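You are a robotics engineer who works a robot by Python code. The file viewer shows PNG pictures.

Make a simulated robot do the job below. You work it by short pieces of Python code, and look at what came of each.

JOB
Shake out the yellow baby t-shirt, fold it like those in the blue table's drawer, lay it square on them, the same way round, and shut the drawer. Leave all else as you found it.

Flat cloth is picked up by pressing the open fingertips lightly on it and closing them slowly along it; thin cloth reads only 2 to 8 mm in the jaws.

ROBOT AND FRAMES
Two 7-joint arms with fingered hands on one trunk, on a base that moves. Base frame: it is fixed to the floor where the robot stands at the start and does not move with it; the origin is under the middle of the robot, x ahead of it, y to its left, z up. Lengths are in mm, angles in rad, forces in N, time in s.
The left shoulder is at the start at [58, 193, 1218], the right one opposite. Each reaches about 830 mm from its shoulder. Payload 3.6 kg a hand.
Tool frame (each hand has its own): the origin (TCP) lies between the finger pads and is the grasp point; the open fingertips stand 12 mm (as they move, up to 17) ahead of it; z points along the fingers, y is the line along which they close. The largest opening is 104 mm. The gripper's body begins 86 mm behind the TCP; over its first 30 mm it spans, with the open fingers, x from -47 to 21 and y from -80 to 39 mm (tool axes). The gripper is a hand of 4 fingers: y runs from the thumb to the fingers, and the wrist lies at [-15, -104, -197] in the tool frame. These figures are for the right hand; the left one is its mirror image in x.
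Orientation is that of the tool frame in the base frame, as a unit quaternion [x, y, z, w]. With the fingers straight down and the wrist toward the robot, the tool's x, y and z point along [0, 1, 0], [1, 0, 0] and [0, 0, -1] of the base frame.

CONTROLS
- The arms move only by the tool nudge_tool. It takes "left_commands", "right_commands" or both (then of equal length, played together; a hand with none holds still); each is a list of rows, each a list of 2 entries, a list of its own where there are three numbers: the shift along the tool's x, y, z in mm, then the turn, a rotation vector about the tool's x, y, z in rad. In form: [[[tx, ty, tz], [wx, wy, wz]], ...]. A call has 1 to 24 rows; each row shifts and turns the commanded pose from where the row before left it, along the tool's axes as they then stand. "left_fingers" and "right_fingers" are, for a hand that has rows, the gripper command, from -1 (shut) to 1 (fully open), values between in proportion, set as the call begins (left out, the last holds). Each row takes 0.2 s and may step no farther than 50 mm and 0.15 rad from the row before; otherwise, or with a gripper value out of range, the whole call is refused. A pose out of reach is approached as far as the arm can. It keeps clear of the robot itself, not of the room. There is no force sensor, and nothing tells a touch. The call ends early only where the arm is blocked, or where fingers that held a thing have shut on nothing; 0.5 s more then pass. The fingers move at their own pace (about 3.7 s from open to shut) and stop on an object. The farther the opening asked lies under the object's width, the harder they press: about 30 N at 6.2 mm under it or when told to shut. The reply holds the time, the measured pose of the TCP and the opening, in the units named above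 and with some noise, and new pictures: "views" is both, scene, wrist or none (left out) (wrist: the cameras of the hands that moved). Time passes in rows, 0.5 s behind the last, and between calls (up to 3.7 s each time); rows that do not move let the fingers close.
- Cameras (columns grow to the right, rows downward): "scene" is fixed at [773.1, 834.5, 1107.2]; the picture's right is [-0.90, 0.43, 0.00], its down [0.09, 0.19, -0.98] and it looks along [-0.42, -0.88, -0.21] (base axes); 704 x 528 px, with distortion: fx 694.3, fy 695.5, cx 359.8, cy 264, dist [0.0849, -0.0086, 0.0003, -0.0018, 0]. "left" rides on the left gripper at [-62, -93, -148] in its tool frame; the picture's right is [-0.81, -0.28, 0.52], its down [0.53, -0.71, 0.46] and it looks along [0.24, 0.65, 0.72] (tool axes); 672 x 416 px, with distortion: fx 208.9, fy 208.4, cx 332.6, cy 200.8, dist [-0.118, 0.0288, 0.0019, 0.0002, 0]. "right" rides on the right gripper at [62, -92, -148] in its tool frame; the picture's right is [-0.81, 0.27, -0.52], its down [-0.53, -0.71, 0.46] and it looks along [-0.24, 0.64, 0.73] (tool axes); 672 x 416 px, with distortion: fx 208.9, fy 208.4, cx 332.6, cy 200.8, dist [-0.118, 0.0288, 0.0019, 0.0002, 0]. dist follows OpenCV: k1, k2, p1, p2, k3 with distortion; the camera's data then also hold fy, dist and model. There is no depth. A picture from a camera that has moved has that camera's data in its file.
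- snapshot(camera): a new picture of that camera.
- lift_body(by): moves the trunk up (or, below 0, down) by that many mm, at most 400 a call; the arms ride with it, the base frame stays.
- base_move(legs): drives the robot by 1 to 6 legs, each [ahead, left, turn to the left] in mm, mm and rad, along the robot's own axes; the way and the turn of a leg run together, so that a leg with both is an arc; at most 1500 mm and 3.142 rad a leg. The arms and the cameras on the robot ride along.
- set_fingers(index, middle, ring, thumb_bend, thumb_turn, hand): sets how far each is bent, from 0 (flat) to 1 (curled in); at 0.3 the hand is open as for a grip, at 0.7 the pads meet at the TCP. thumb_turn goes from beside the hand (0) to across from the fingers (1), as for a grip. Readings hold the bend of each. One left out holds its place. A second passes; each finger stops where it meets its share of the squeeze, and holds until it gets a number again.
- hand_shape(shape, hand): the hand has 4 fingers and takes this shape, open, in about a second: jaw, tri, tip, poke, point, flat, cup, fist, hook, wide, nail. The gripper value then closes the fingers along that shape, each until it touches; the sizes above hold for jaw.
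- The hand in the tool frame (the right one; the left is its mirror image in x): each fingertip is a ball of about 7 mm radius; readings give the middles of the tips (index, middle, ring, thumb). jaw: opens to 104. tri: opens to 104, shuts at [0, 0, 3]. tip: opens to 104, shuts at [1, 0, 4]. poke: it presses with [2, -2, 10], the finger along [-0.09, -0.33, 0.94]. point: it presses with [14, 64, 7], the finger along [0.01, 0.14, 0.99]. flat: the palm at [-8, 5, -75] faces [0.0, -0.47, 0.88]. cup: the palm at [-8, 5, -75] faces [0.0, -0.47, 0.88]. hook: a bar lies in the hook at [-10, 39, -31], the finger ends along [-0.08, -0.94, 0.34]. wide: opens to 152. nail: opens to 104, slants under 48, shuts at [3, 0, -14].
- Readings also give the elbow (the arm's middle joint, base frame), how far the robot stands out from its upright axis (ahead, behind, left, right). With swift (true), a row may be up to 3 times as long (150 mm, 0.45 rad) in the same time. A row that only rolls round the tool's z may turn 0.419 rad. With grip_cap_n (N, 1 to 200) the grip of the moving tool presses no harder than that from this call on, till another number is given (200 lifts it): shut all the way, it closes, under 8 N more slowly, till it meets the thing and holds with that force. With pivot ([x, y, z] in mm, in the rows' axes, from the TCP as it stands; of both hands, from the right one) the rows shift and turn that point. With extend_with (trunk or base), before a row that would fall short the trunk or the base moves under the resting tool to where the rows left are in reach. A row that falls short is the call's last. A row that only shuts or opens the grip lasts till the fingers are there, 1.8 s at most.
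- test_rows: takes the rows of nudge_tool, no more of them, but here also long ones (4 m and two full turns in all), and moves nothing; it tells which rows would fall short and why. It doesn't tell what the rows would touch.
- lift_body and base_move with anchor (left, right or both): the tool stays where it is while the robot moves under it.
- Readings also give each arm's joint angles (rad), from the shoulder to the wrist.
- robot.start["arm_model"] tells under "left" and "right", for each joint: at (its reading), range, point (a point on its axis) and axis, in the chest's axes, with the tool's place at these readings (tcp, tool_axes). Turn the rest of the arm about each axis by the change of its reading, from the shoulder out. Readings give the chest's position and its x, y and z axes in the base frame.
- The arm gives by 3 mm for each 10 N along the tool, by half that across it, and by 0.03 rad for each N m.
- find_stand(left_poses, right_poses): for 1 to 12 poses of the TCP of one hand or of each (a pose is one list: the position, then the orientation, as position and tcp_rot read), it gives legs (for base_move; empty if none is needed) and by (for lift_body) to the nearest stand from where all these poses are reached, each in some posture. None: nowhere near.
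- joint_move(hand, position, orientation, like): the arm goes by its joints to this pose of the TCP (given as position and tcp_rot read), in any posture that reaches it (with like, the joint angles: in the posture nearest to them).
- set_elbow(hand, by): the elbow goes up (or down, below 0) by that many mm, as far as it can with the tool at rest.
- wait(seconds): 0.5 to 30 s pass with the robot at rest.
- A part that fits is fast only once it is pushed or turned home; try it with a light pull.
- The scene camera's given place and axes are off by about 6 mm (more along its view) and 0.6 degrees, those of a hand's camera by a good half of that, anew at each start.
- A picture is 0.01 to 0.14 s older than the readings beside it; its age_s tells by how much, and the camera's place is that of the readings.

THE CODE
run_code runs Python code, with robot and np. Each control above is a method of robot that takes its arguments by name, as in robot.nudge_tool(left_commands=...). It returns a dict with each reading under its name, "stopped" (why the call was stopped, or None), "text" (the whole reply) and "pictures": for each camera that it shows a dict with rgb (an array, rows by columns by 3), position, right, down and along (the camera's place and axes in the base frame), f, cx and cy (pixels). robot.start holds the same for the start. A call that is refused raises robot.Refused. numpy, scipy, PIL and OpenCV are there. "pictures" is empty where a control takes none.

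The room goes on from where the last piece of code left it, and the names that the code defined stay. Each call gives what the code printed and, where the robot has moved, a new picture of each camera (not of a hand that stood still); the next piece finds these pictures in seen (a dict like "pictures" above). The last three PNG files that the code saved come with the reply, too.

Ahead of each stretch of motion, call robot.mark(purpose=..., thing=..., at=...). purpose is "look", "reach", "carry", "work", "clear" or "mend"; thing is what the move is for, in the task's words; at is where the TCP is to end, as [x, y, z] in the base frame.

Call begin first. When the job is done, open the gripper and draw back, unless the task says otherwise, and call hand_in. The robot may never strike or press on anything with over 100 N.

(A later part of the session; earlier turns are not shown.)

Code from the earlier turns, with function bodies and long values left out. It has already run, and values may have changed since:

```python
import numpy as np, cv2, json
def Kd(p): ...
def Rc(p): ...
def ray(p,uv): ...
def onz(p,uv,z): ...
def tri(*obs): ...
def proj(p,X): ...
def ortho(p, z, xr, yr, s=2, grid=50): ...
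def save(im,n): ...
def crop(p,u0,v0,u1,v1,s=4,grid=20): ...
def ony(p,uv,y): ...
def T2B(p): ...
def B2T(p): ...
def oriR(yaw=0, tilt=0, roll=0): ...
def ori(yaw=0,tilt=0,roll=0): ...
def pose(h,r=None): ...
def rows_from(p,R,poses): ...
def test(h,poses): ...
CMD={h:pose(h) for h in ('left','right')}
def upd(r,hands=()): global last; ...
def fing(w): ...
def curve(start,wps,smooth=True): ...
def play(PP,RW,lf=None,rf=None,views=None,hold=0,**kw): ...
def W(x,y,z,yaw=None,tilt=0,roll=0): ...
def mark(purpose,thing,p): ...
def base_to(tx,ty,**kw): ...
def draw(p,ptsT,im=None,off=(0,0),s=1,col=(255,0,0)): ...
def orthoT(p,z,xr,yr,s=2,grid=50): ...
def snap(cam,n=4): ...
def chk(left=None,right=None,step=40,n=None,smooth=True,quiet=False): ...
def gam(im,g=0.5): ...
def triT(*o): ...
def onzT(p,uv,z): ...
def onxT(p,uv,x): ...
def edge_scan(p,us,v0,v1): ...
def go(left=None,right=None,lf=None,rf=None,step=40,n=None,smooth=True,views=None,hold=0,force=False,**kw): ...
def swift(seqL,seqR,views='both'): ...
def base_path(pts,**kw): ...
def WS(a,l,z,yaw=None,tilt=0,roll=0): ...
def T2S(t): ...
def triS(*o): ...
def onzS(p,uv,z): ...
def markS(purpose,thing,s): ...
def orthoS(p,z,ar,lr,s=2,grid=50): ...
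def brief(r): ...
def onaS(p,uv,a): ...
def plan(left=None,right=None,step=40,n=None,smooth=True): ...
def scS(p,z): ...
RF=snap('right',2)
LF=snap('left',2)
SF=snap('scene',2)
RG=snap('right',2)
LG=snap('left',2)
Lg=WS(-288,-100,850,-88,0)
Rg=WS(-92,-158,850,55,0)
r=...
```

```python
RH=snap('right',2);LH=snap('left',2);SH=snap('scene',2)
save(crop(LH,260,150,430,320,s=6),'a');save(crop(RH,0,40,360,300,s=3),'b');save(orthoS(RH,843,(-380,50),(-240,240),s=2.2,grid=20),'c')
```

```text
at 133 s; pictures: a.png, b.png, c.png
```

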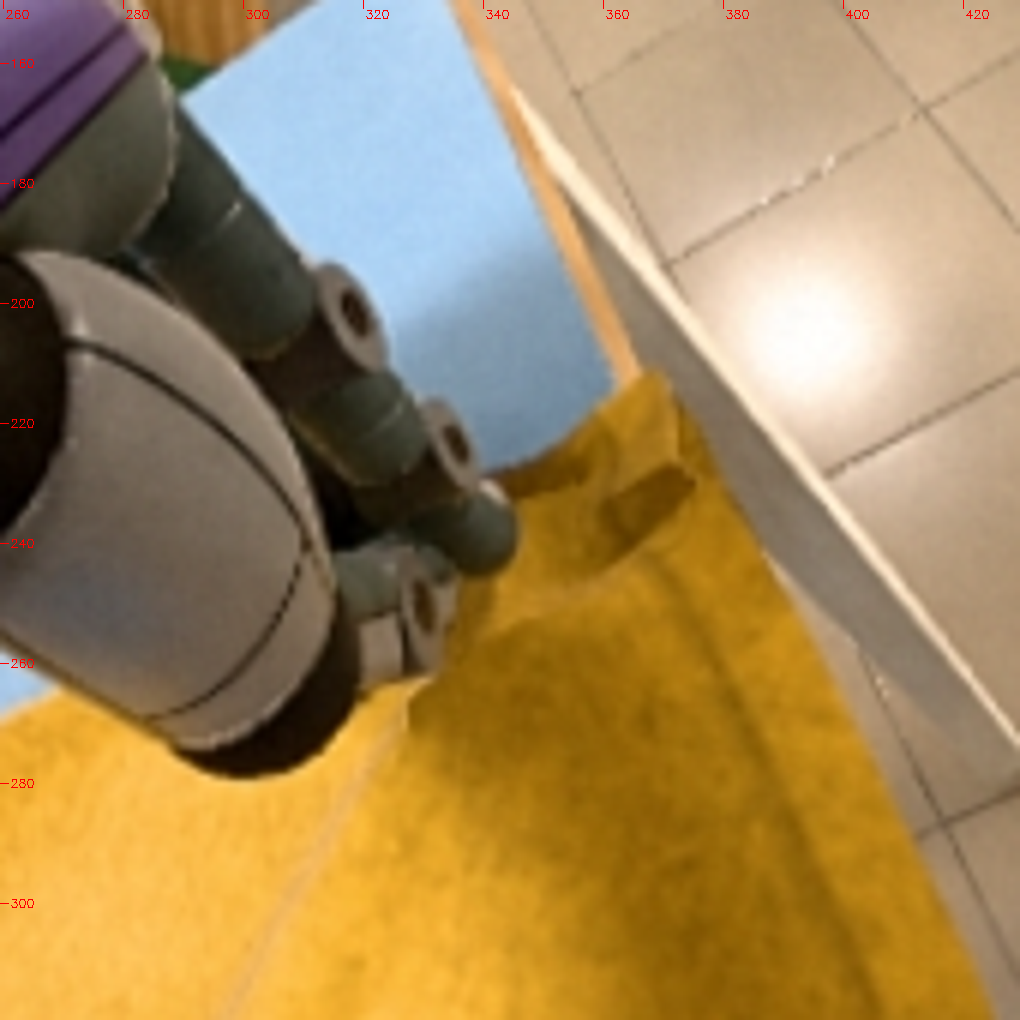

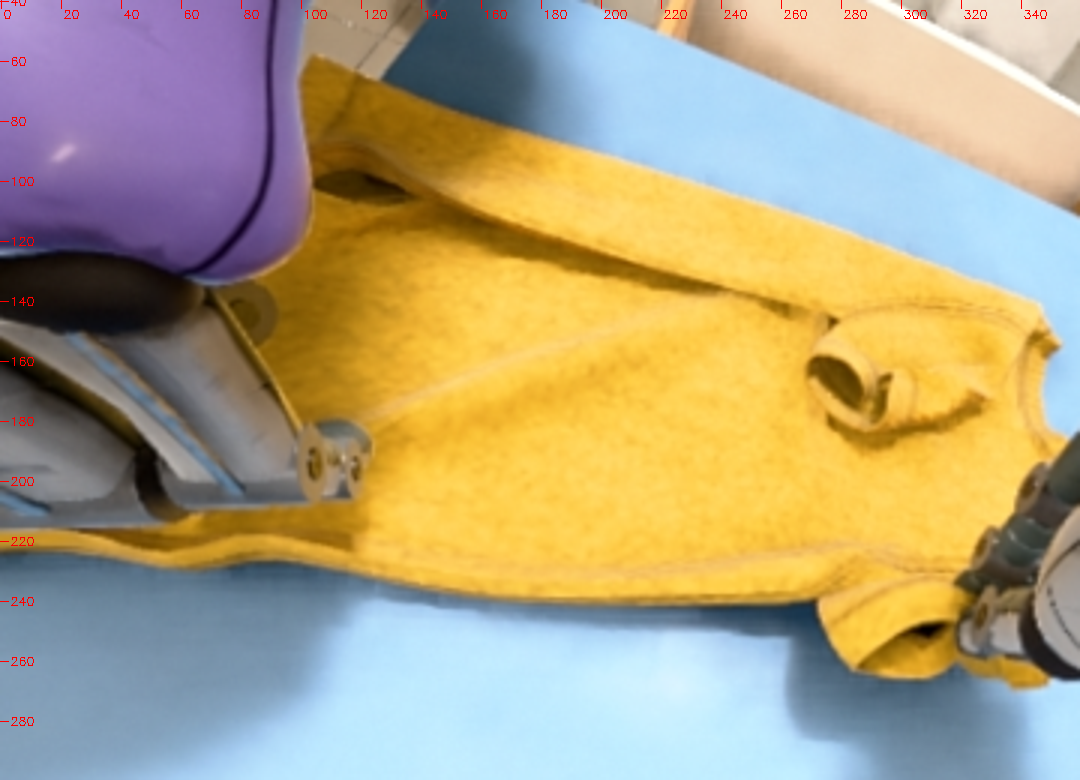

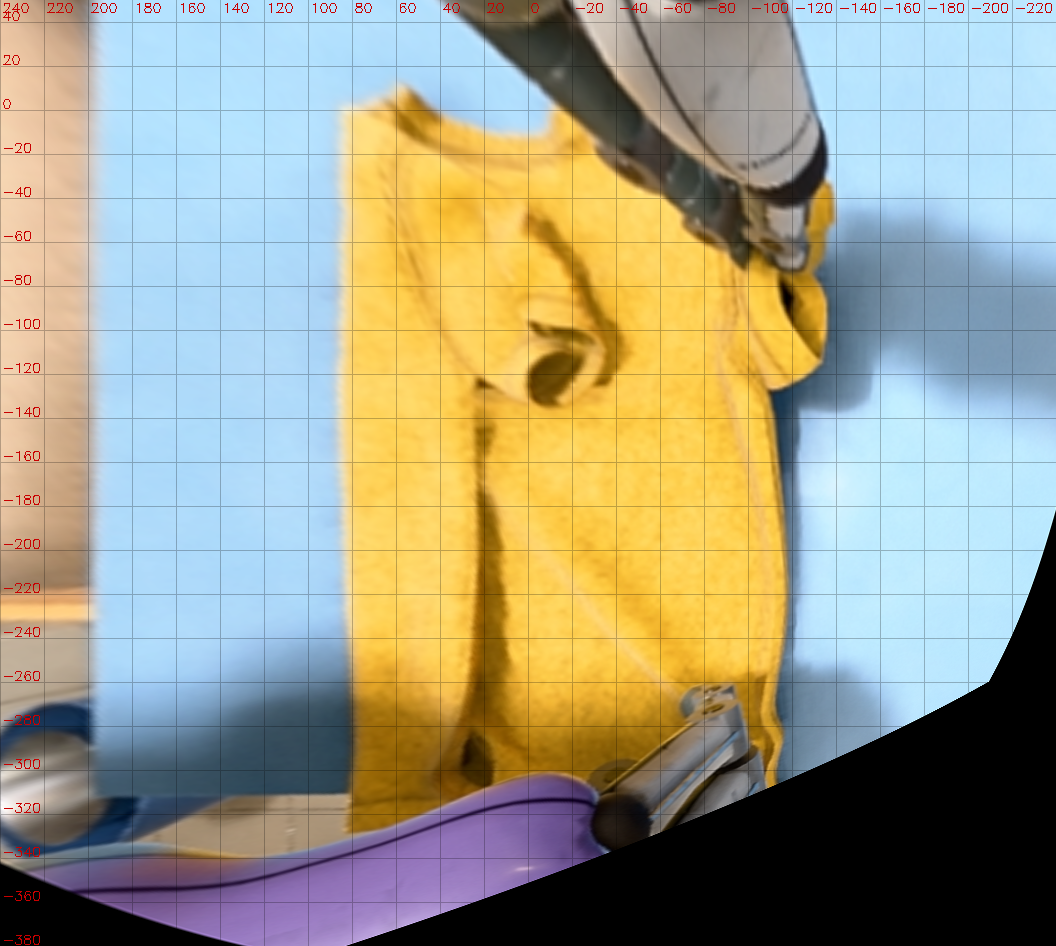

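```python
def line_tri(p1,uv,p2,a,b):
    o,v=ray(p1,uv); o2,va=ray(p2,a); _,vb=ray(p2,b); n=np.cross(va,vb)
    return T2S(B2T(o+v*((o2-o)@n)/(v@n)))
for uv in [(326,268),(318,281),(305,301),(298,316)]: print(uv,line_tri(LH,uv,RH,(121,179),(170,161)))
save(crop(SH,0,280,200,480,s=5),'a')
save(cv2.convertScaleAbs(crop(LH,300,215,380,295,s=12),alpha=1.7),'b')
print(robot.snapshot(camera='left')['left_fingertips'] if 'left_fingertips' in robot.snapshot(camera='left') else '')
```

```text
(326, 268) [-264.5  -77.   855.6]
(318, 281) [-253.8  -68.1  856.9]
(305, 301) [-237.5  -54.9  859.2]
(298, 316) [-227.2  -44.9  859. ]
at 133 s; pictures: a.png, b.png
```

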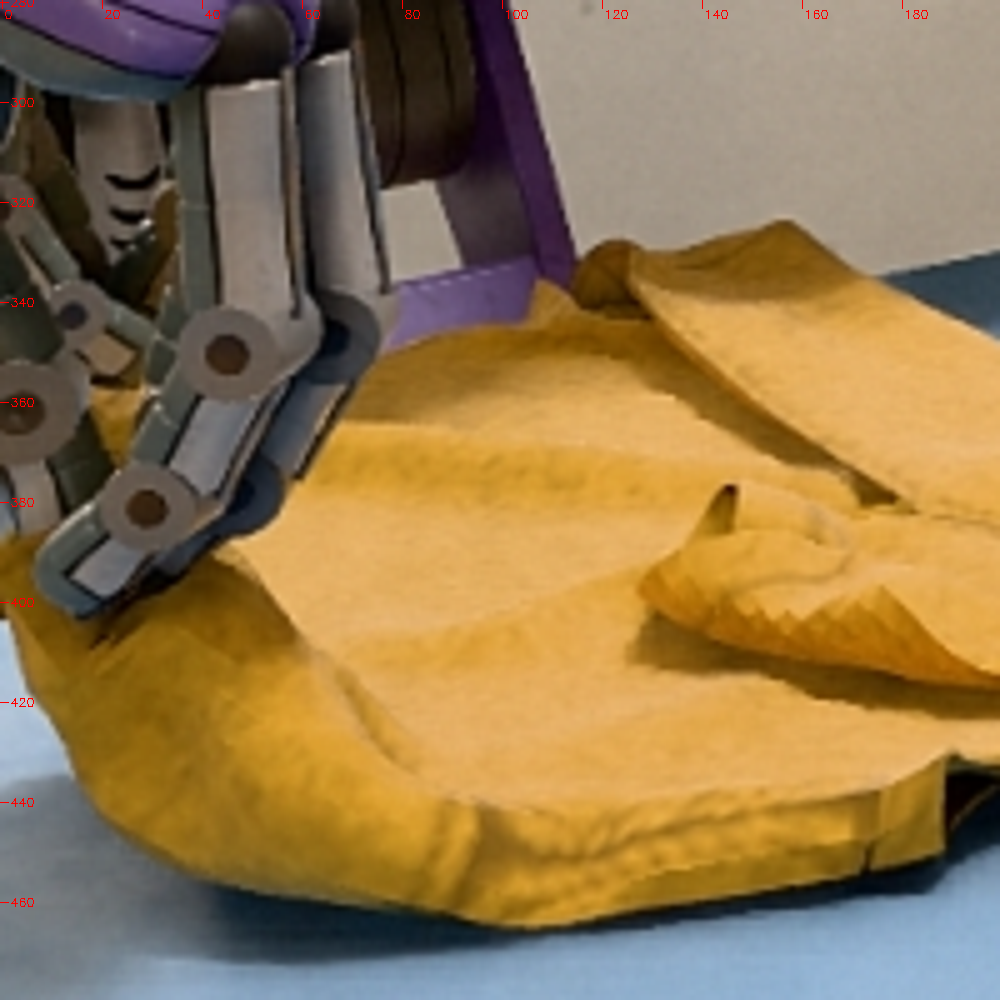

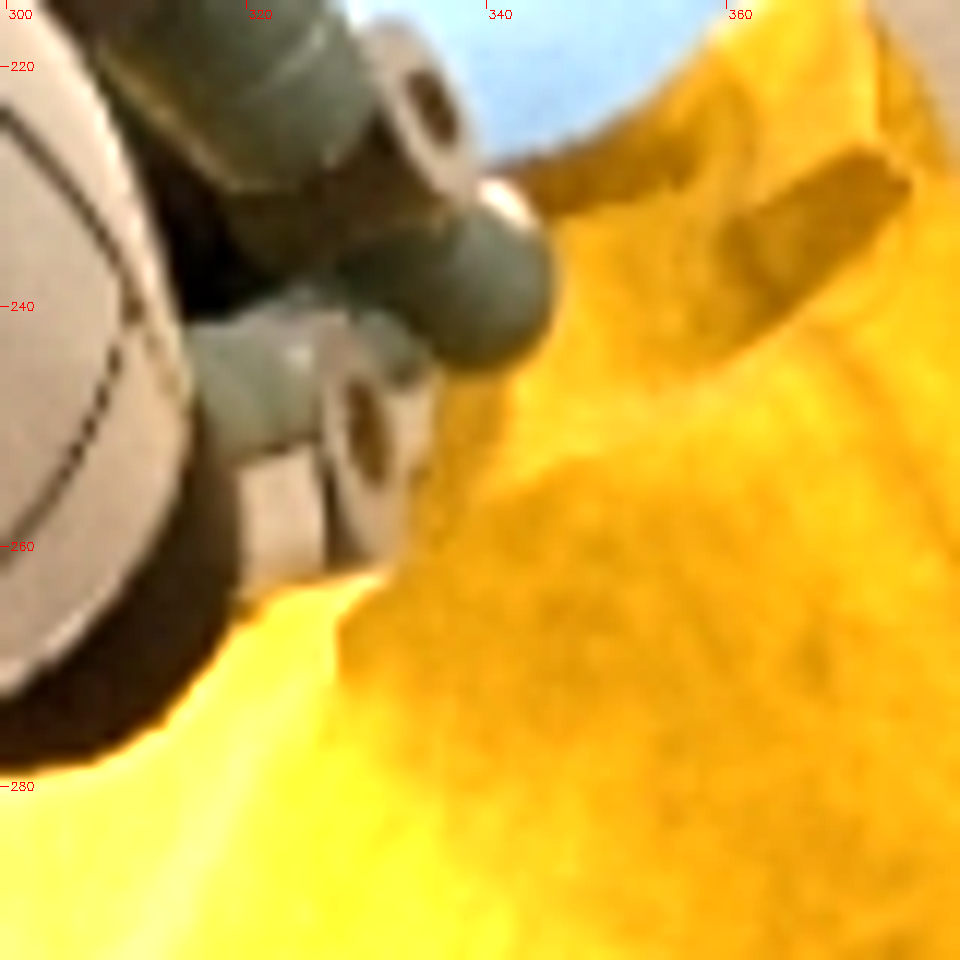

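```python
print([onzS(LH,uv,843) for uv in [(342,228),(352,224),(362,215),(262,268),(250,274)]])
markS('mend',"yellow t-shirt's right side",(-283,-104,848))
r=go(left=[WS(-283,-104,874,-88,-5)],lf=38,n=3,hold=2)
LH2=snap('left',2)
save(orthoS(LH2,843,(-340,-140),(-200,0),s=4,grid=20),'a')
```

```text
[array([-287.6, -117. ,  843. ]), array([-299.7, -115.1,  843. ]), array([-313.5, -118.8,  843. ]), array([-166.9, -123.7,  843. ]), array([-144.1, -124.8,  843. ])]
t=134.1 stopped=None
 left: T[ 310.  -282.8  874.6] S[-282.8 -105.   874.6] cmdS[-283. -104.  874.] w=40.2 rot.err=0.006 elbowT[ -62. -279. 1130.]
 right: T[330.3 -91.4 902.1] S[ -91.4 -125.3  902.1] cmdS[ -92. -125.  902.] w=0.0 rot.err=0.002 elbowT[ 605. -342. 1179.]
at 134 s; pictures: scene, left, a.png
```

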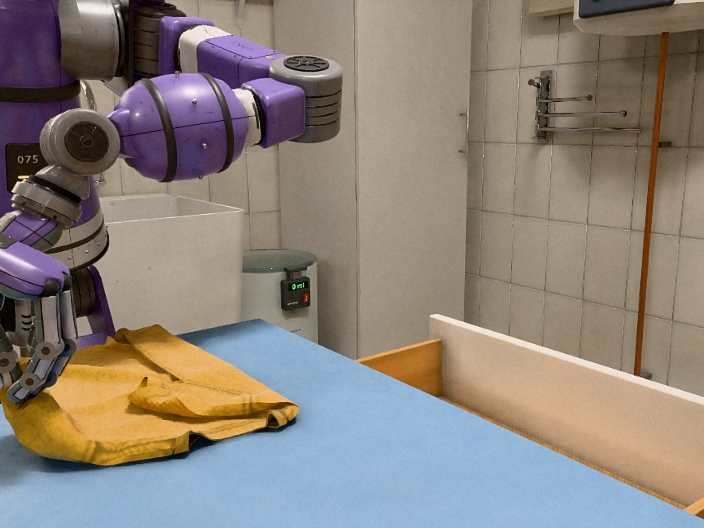

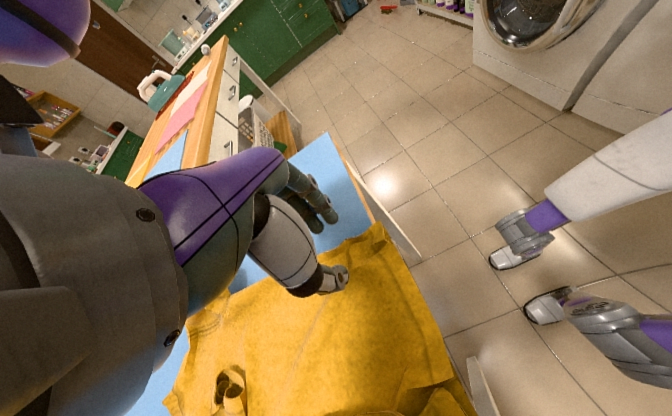

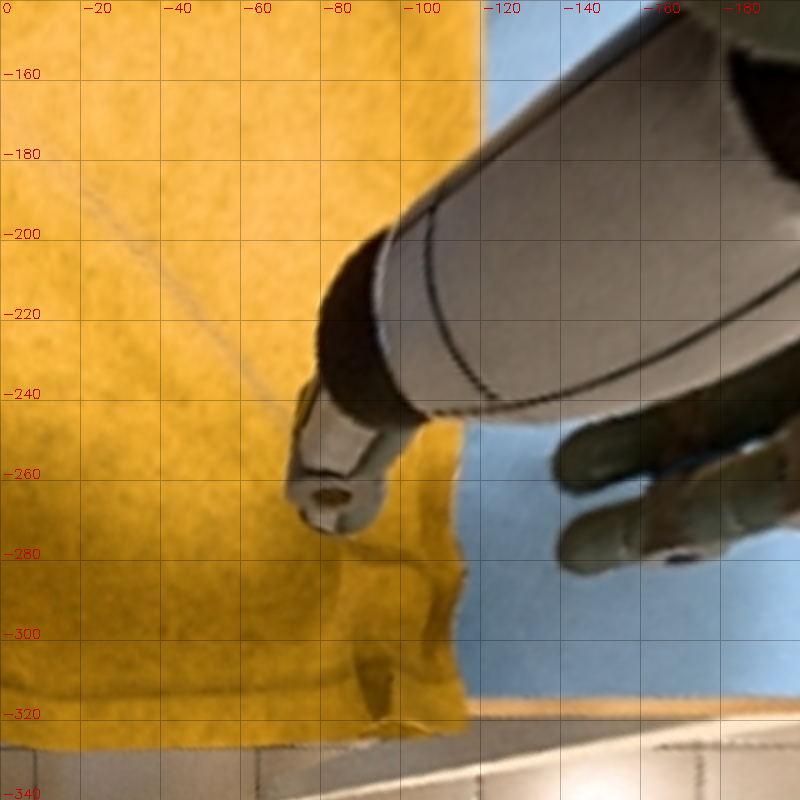

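```python
Lg=WS(-283,-103,847.5,-88,-4)
r=go(left=[Lg],step=9)
r=go(left=[Lg],lf=0,n=1,hold=5)
print(r['left_fingertips'])
markS('work',"yellow t-shirt (fold right side)",(-283,-14,866))
r=go(left=[WS(-283,-102,862,-88,-2),WS(-283,-92,875,-88,2)],step=10,views='both')
print(r['left_fingertips'])
RH=snap('right',2);LH=snap('left',2)
save(crop(LH,260,150,430,320,s=5),'a');save(orthoS(RH,843,(-380,50),(-240,240),s=2.2,grid=20),'c')
```

```text
t=135.2 stopped=None
 left: T[ 310.8 -282.6  852.3] S[-282.6 -105.8  852.3] cmdS[-283.  -103.   847.5] w=38.6 rot.err=0.010 elbowT[ -65. -285. 1115.]
 right: T[330.6 -91.7 902. ] S[ -91.7 -125.6  902. ] cmdS[ -92. -125.  902.] w=0.0 rot.err=0.002 elbowT[ 605. -342. 1179.]
t=139.3 stopped=None
 left: T[ 310.3 -282.1  852. ] S[-282.1 -105.3  852. ] cmdS[-283.  -103.   847.5] w=0.0 rot.err=0.006 elbowT[ -65. -285. 1115.]
 right: T[330.5 -91.9 902.1] S[ -91.9 -125.5  902.1] cmdS[ -92. -125.  902.] w=0.0 rot.err=0.002 elbowT[ 605. -342. 1179.]
[[-7.0, 5.4, 5.2], [12.4, -0.8, 4.5], [28.2, -0.5, 0.7], [-0.3, -5.9, 2.7]]
t=140.7 stopped=None
 left: T[ 297.9 -282.5  875.4] S[-282.5  -92.9  875.4] cmdS[-283.  -92.  875.] w=0.0 rot.err=0.005 elbowT[ -97. -292. 1125.]
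 right: T[330.6 -91.7 902.1] S[ -91.7 -125.6  902.1] cmdS[ -92. -125.  902.] w=0.0 rot.err=0.002 elbowT[ 605. -342. 1179.]
[[-6.8, 5.9, 4.4], [11.6, -0.1, 3.5], [28.2, -0.5, 0.7], [-0.4, -5.1, 3.1]]
at 141 s; pictures: scene, left, a.png, c.png
```

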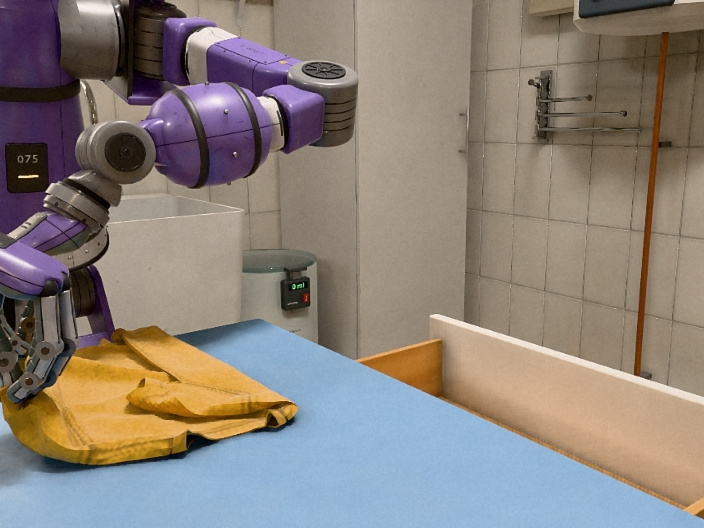

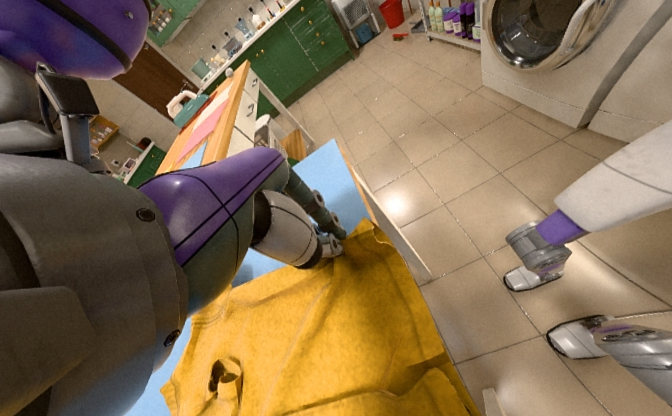

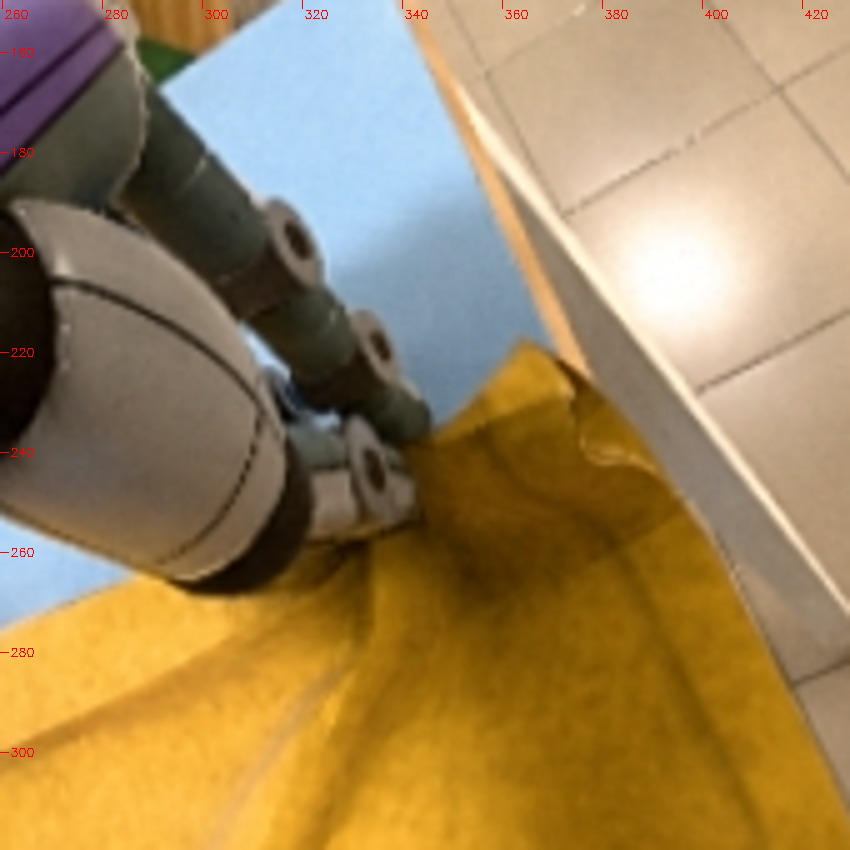

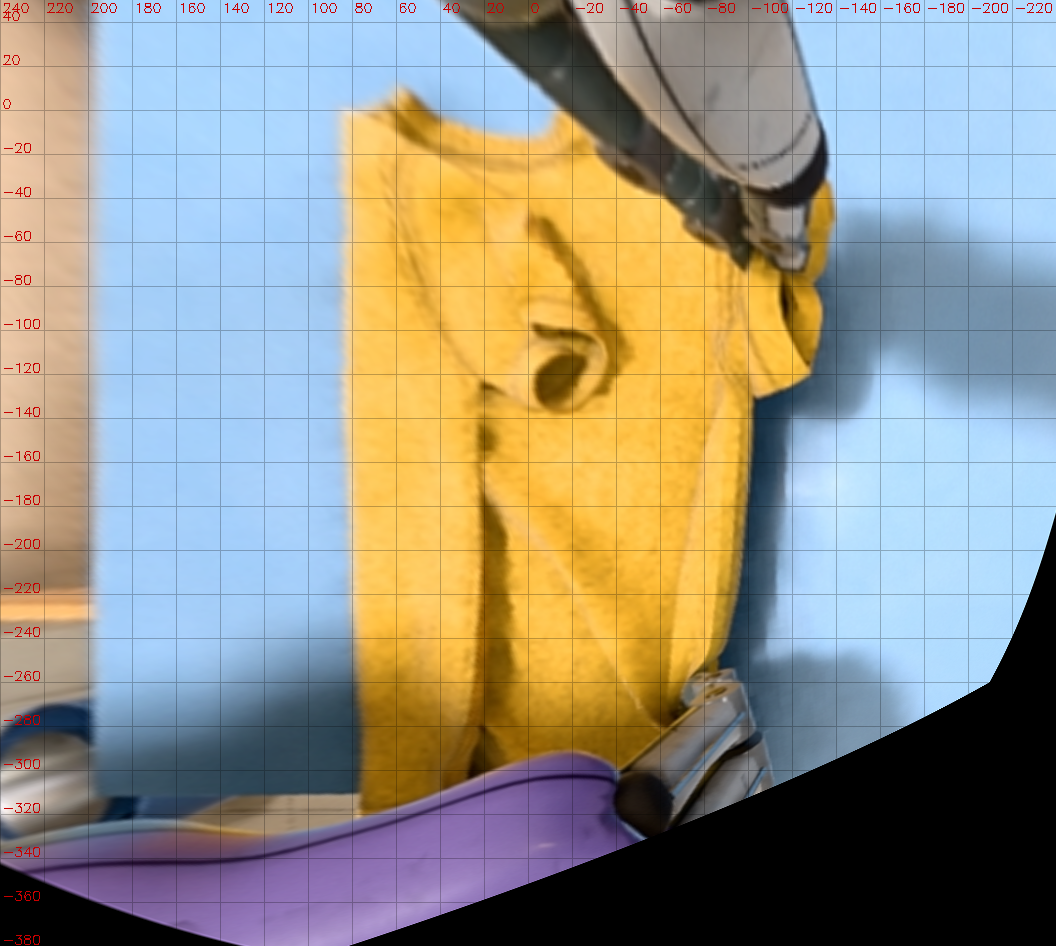

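```python
markS('work',"yellow t-shirt (fold right side)",(-92,42,880))
r=go(left=[WS(-283,-65,888,-88,10),WS(-283,-35,882,-88,20),WS(-283,-17,867,-88,25)],
     right=[WS(-92,-62,928,78,-5),WS(-92,5,910,90,-14),WS(-92,42,882,98,-20)],step=16)
RI=snap('right',2);LI=snap('left',2);SI=snap('scene',2)
save(orthoS(RI,850,(-380,50),(-240,240),s=2.2,grid=20),'a');save(crop(SI,0,270,380,500,s=3),'c')
```

```text
t=144.3 stopped=None
 left: T[ 222.6 -281.9  867.3] S[-281.9  -17.6  867.3] cmdS[-283.  -17.  867.] w=0.0 rot.err=0.005 elbowT[-206. -381. 1100.]
 right: T[163.5 -92.1 881.7] S[-92.1  41.5 881.7] cmdS[-92.  42. 882.] w=0.0 rot.err=0.003 elbowT[ 397. -264. 1171.]
at 145 s; pictures: scene, right, left, a.png, c.png
```

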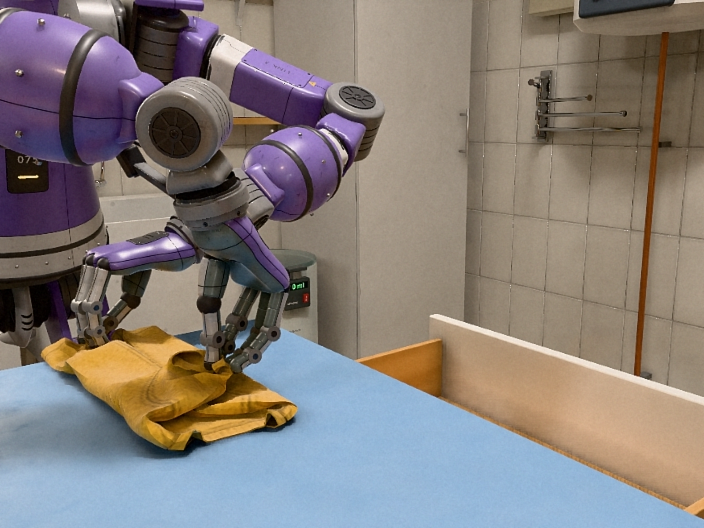

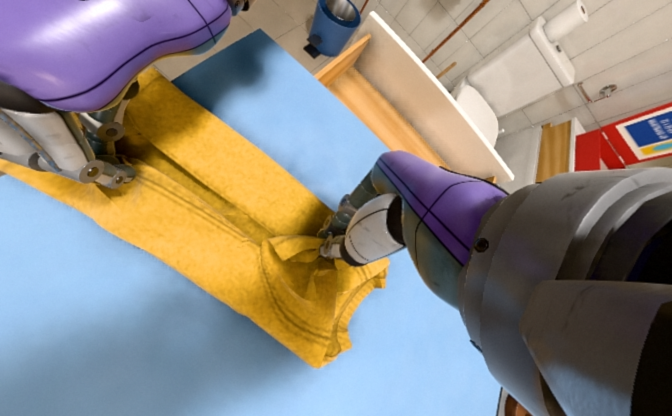

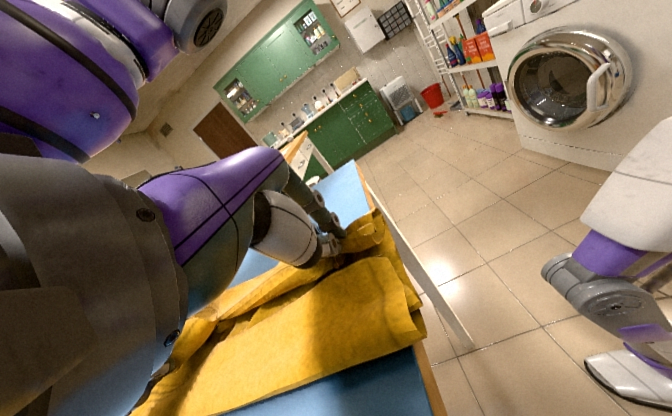

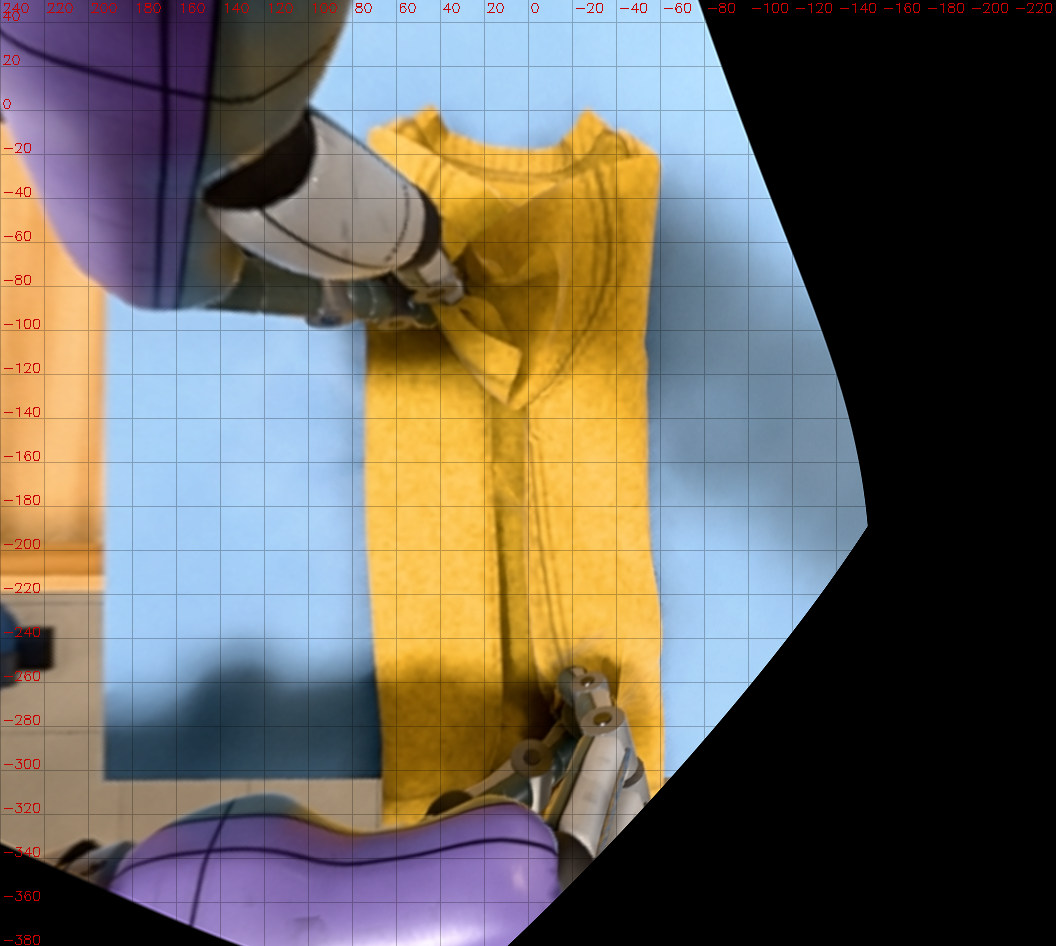

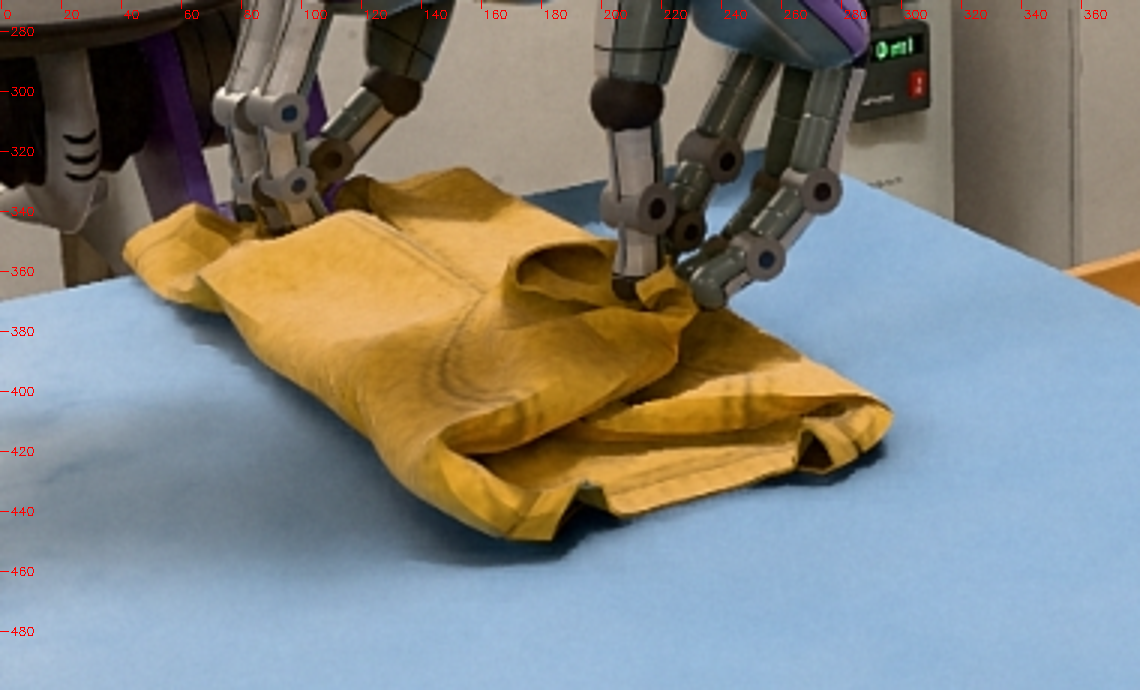

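```python
r=go(left=[WS(-283,-33,864,-88,22)],right=[WS(-92,20,876,98,-18)],step=7)
markS('clear',"yellow t-shirt",(-90,-70,935))
r=go(left=[WS(-283,-32,870,-88,18)],right=[WS(-92,23,880,98,-12)],lf=34,rf=34,n=2,hold=2)
r=go(left=[WS(-283,-25,895,-88,10),WS(-255,90,950,-60,0),WS(-160,125,955,-30,0)],right=[WS(-92,32,908,95,-6),WS(-110,-30,950,60,0),WS(-160,-105,955,30,0)],step=38)
RJ=snap('right');LJ=snap('left');SJ=snap('scene',2)
save(orthoS(RJ,849,(-360,40),(-140,150),s=2.6,grid=20),'a');save(orthoS(LJ,849,(-360,40),(-140,150),s=2.6,grid=20),'b');save(crop(SJ,0,270,380,500,s=3),'c')
```

```text
t=150.1 stopped=None
 left: T[ 238.7 -282.8  863.9] S[-282.8  -33.7  863.9] cmdS[-283.  -33.  864.] w=0.0 rot.err=0.002 elbowT[-188. -353. 1117.]
 right: T[186.2 -91.5 876.4] S[-91.5  18.8 876.4] cmdS[-92.  20. 876.] w=0.0 rot.err=0.005 elbowT[ 423. -265. 1171.]
t=151.3 stopped=None
 left: T[ 238.6 -282.4  870.2] S[-282.4  -33.6  870.2] cmdS[-283.  -32.  870.] w=35.5 rot.err=0.002 elbowT[-181. -338. 1137.]
 right: T[182.7 -91.2 880.6] S[-91.2  22.3 880.6] cmdS[-92.  23. 880.] w=34.3 rot.err=0.003 elbowT[ 439. -269. 1163.]
t=154.1 stopped=None
 left: T[  81.7 -159.7  955.1] S[-159.7  123.3  955.1] cmdS[-160.  125.  955.] w=35.1 rot.err=0.004 elbowT[-235. -380. 1195.]
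 right: T[ 310.6 -160.   955.6] S[-160.  -105.6  955.6] cmdS[-160. -105.  955.] w=34.7 rot.err=0.004 elbowT[ 631. -364. 1219.]
at 154 s; pictures: scene, right, left, a.png, b.png, c.png
```

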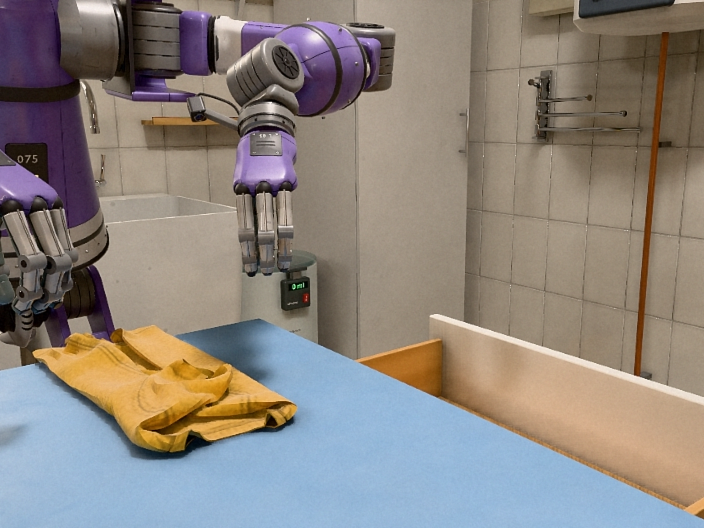

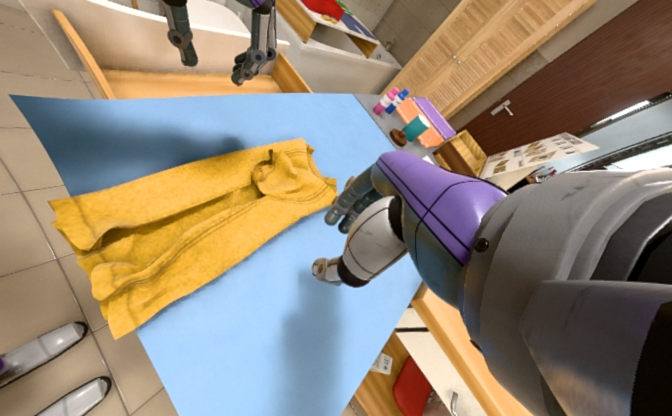

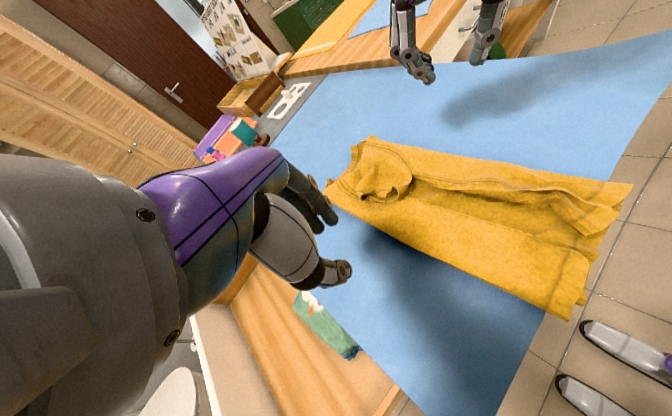

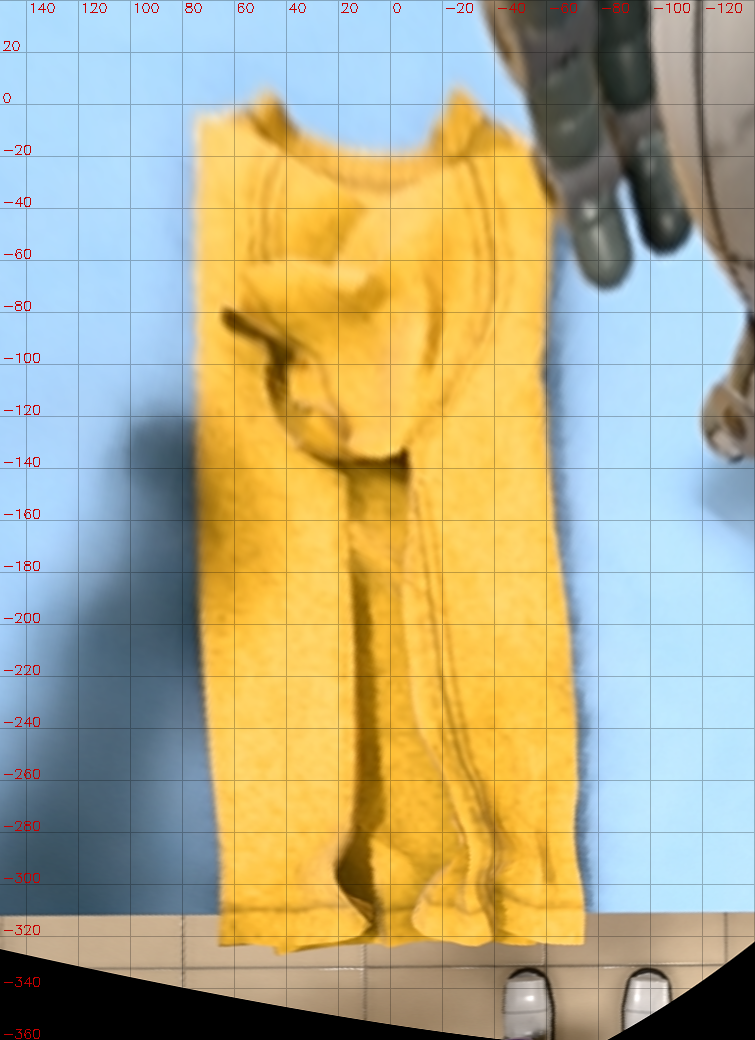

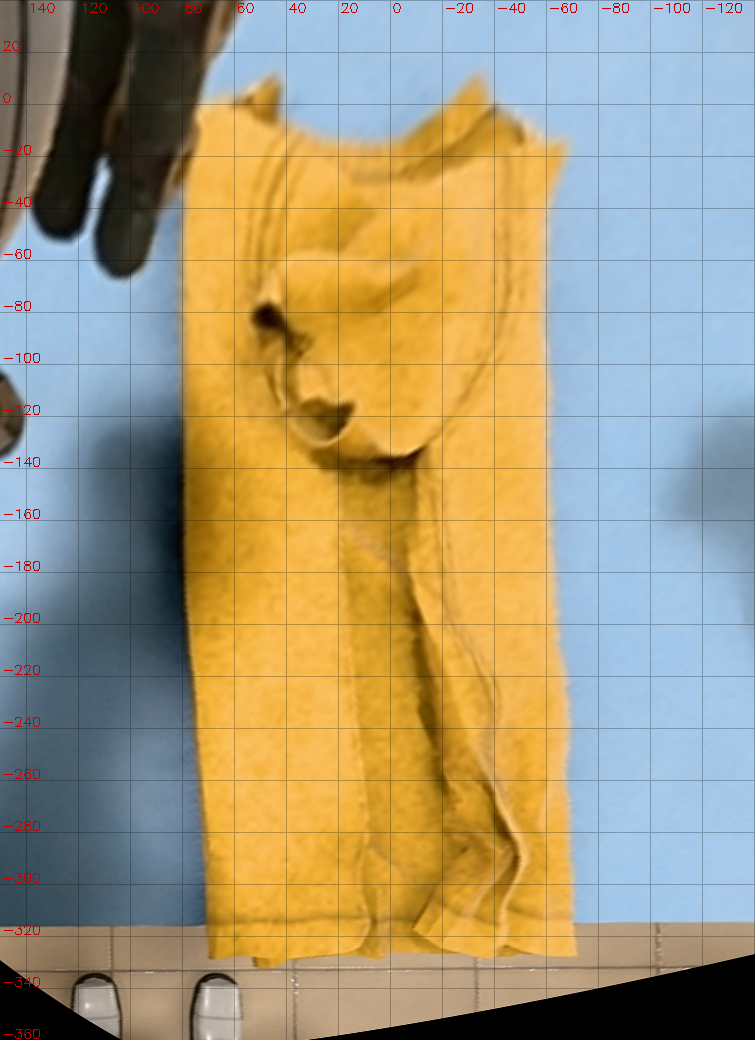

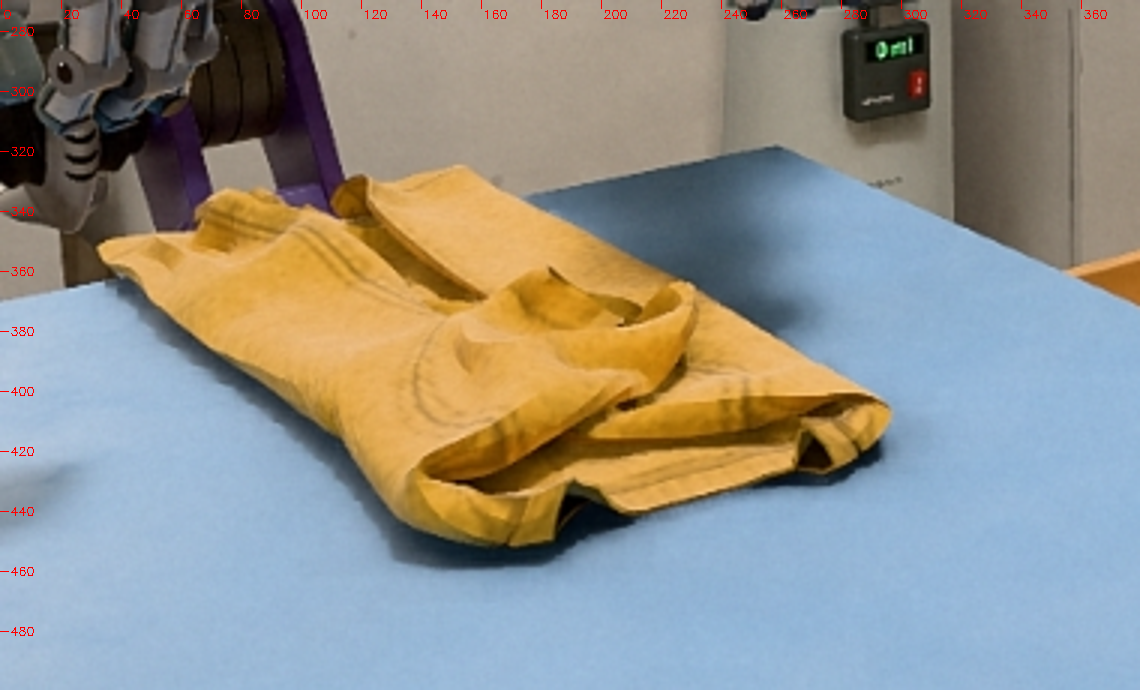

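```python
print('L corner',triS((RJ,(302,138)),(LJ,(324,193))),'neckL',triS((RJ,(315,149)),(LJ,(329,178))),'neckR',triS((RJ,(337,180)),(LJ,(352,145))))
Lg=WS(-13,62,849.5,-20,-7);Rg=WS(-21,-49,849.5,20,-7)
Lp=[WS(-70,85,935,-24,-3),WS(-13,63,890,-20,-7)];Rp=[WS(-75,-70,935,24,-3),WS(-21,-50,890,20,-7)]
arc=[(-25,885,-3),(-75,935,5),(-160,962,15),(-245,938,26),(-292,900,33),(-306,880,35)]
t=robot.test_rows(left_commands=rows_from(*CMD['left'],Lp+[Lg]+[WS(a,58,z,-22,k) for a,z,k in arc]),right_commands=rows_from(*CMD['right'],Rp+[Rg]+[WS(a,-54,z,22,k) for a,z,k in arc])); print(t['text'])
```

```text
L corner (array([ -7.6,  71.8, 851.1]), [0.2, 0.2]) neckL (array([  4.5,  42.9, 850.8]), [0.3, 0.3]) neckR (array([ -1.2, -31. , 856.6]), [0.8, 0.8])
left hand would fall short: row 7, 8, 9 (row 7: joint 4 at its end (1 is at the shoulder); short by 23.0 mm and 0.052 rad; another posture of the arm reaches the last pose; with extend_with the robot looks for a place from which the rows are in reach)
right hand would fall short: row 7, 8, 9 (row 7: joint 4 at its end (1 is at the shoulder); short by 18.0 mm and 0.035 rad; another posture of the arm reaches the last pose; with extend_with the robot looks for a place from which the rows are in reach)
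left fingertips at the last pose, as now bent (base frame): [[655.0, 0.0, 891.0], [639.0, 4.0, 891.0], [621.0, 4.0, 894.0], [642.0, -39.0, 863.0]]
right fingertips at the last pose, as now bent (base frame): [[738.0, 17.0, 891.0], [752.0, 27.0, 891.0], [766.0, 34.0, 893.0], [765.0, -13.0, 863.0]]
at 154 s; pictures: scene
```

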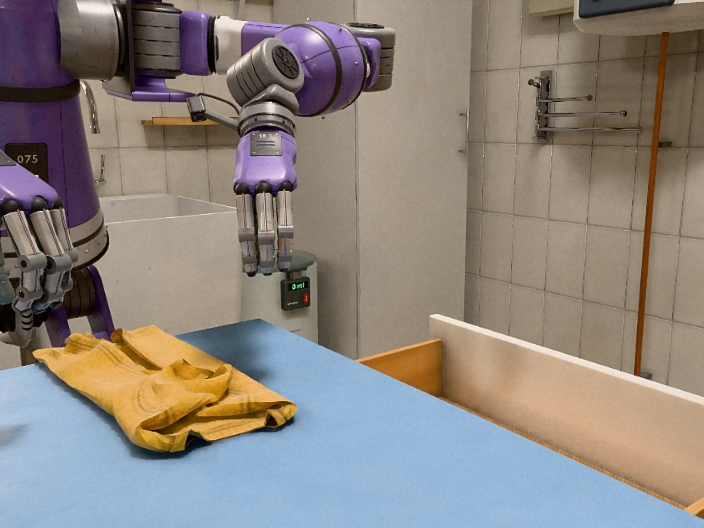

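```python
for off in (50,70,90):
    Lq=[WS(-13+off,63,890,-20,-7),WS(-13+off,62,849.5,-20,-7)]+[WS(a+off,58,z,-22,k) for a,z,k in arc]+[WS(-320+off,80,930,-22,25)]
    Rq=[WS(-21+off,-50,890,20,-7),WS(-21+off,-49,849.5,20,-7)]+[WS(a+off,-54,z,22,k) for a,z,k in arc]+[WS(-320+off,-80,930,22,25)]
    t=robot.test_rows(left_commands=rows_from(*CMD['left'],Lq),right_commands=rows_from(*CMD['right'],Rq)); print(off,[l[:200] for l in t['text'].split('\n') if 'fingertips' not in l])
```

```text
50 ['left hand would fall short: row 9 (row 9: joint 4 at its end (1 is at the shoulder); short by 29.0 mm and 0.087 rad; the last pose is in reach with the trunk moved by 50.0 mm; with extend_with the rob', 'right hand would fall short: row 9 (row 9: joint 4 at its end (1 is at the shoulder); short by 27.0 mm and 0.087 rad; the last pose is in reach with the trunk moved by 50.0 mm; with extend_with the ro']
70 ['left hand would fall short: row 9 (row 9: joint 4 at its end (1 is at the shoulder); short by 17.0 mm and 0.052 rad; the last pose is in reach with the trunk moved by 50.0 mm; with extend_with the rob', 'right hand would fall short: row 9 (row 9: joint 4 at its end (1 is at the shoulder); short by 15.0 mm and 0.052 rad; the last pose is in reach with the trunk moved by 50.0 mm; with extend_with the ro']
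90 ['left hand would fall short: row 2 (row 2: the arm is stretched; short by 10.0 mm and 0.0 rad; the last pose is in reach with the trunk moved by 50.0 mm; with extend_with the robot looks for a place fr']
at 154 s; pictures: scene
```

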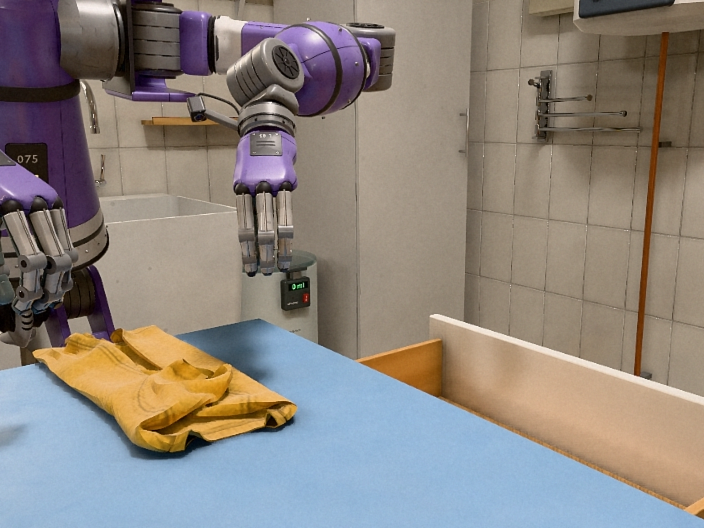

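```python
markS('reach',"yellow t-shirt's shoulders",(-21,-49,850))
r=base_path([(203,-697,90)])
r=go(left=Lp,right=Rp,lf=38,rf=38,step=38)
RK=snap('right',2);LK=snap('left',2)
save(orthoS(RK,852,(-120,40),(-110,130),s=4,grid=20),'a');save(orthoS(LK,852,(-120,40),(-110,130),s=4,grid=20),'b')
```

```text
[[-65.52   0.18   0.01]]
None [ 202.855 -693.138    0.   ] 90.00000863572112
t=157.5 stopped=None
 left: T[142.2 -14.  890.5] S[-14.   62.8 890.5] cmdS[-13.  63. 890.] w=37.8 rot.err=0.005 elbowT[ -31. -334. 1157.]
 right: T[255.  -21.9 890.5] S[-21.9 -50.  890.5] cmdS[-21. -50. 890.] w=37.8 rot.err=0.006 elbowT[ 440. -332. 1170.]
at 157 s; pictures: scene, right, left, a.png, b.png
```

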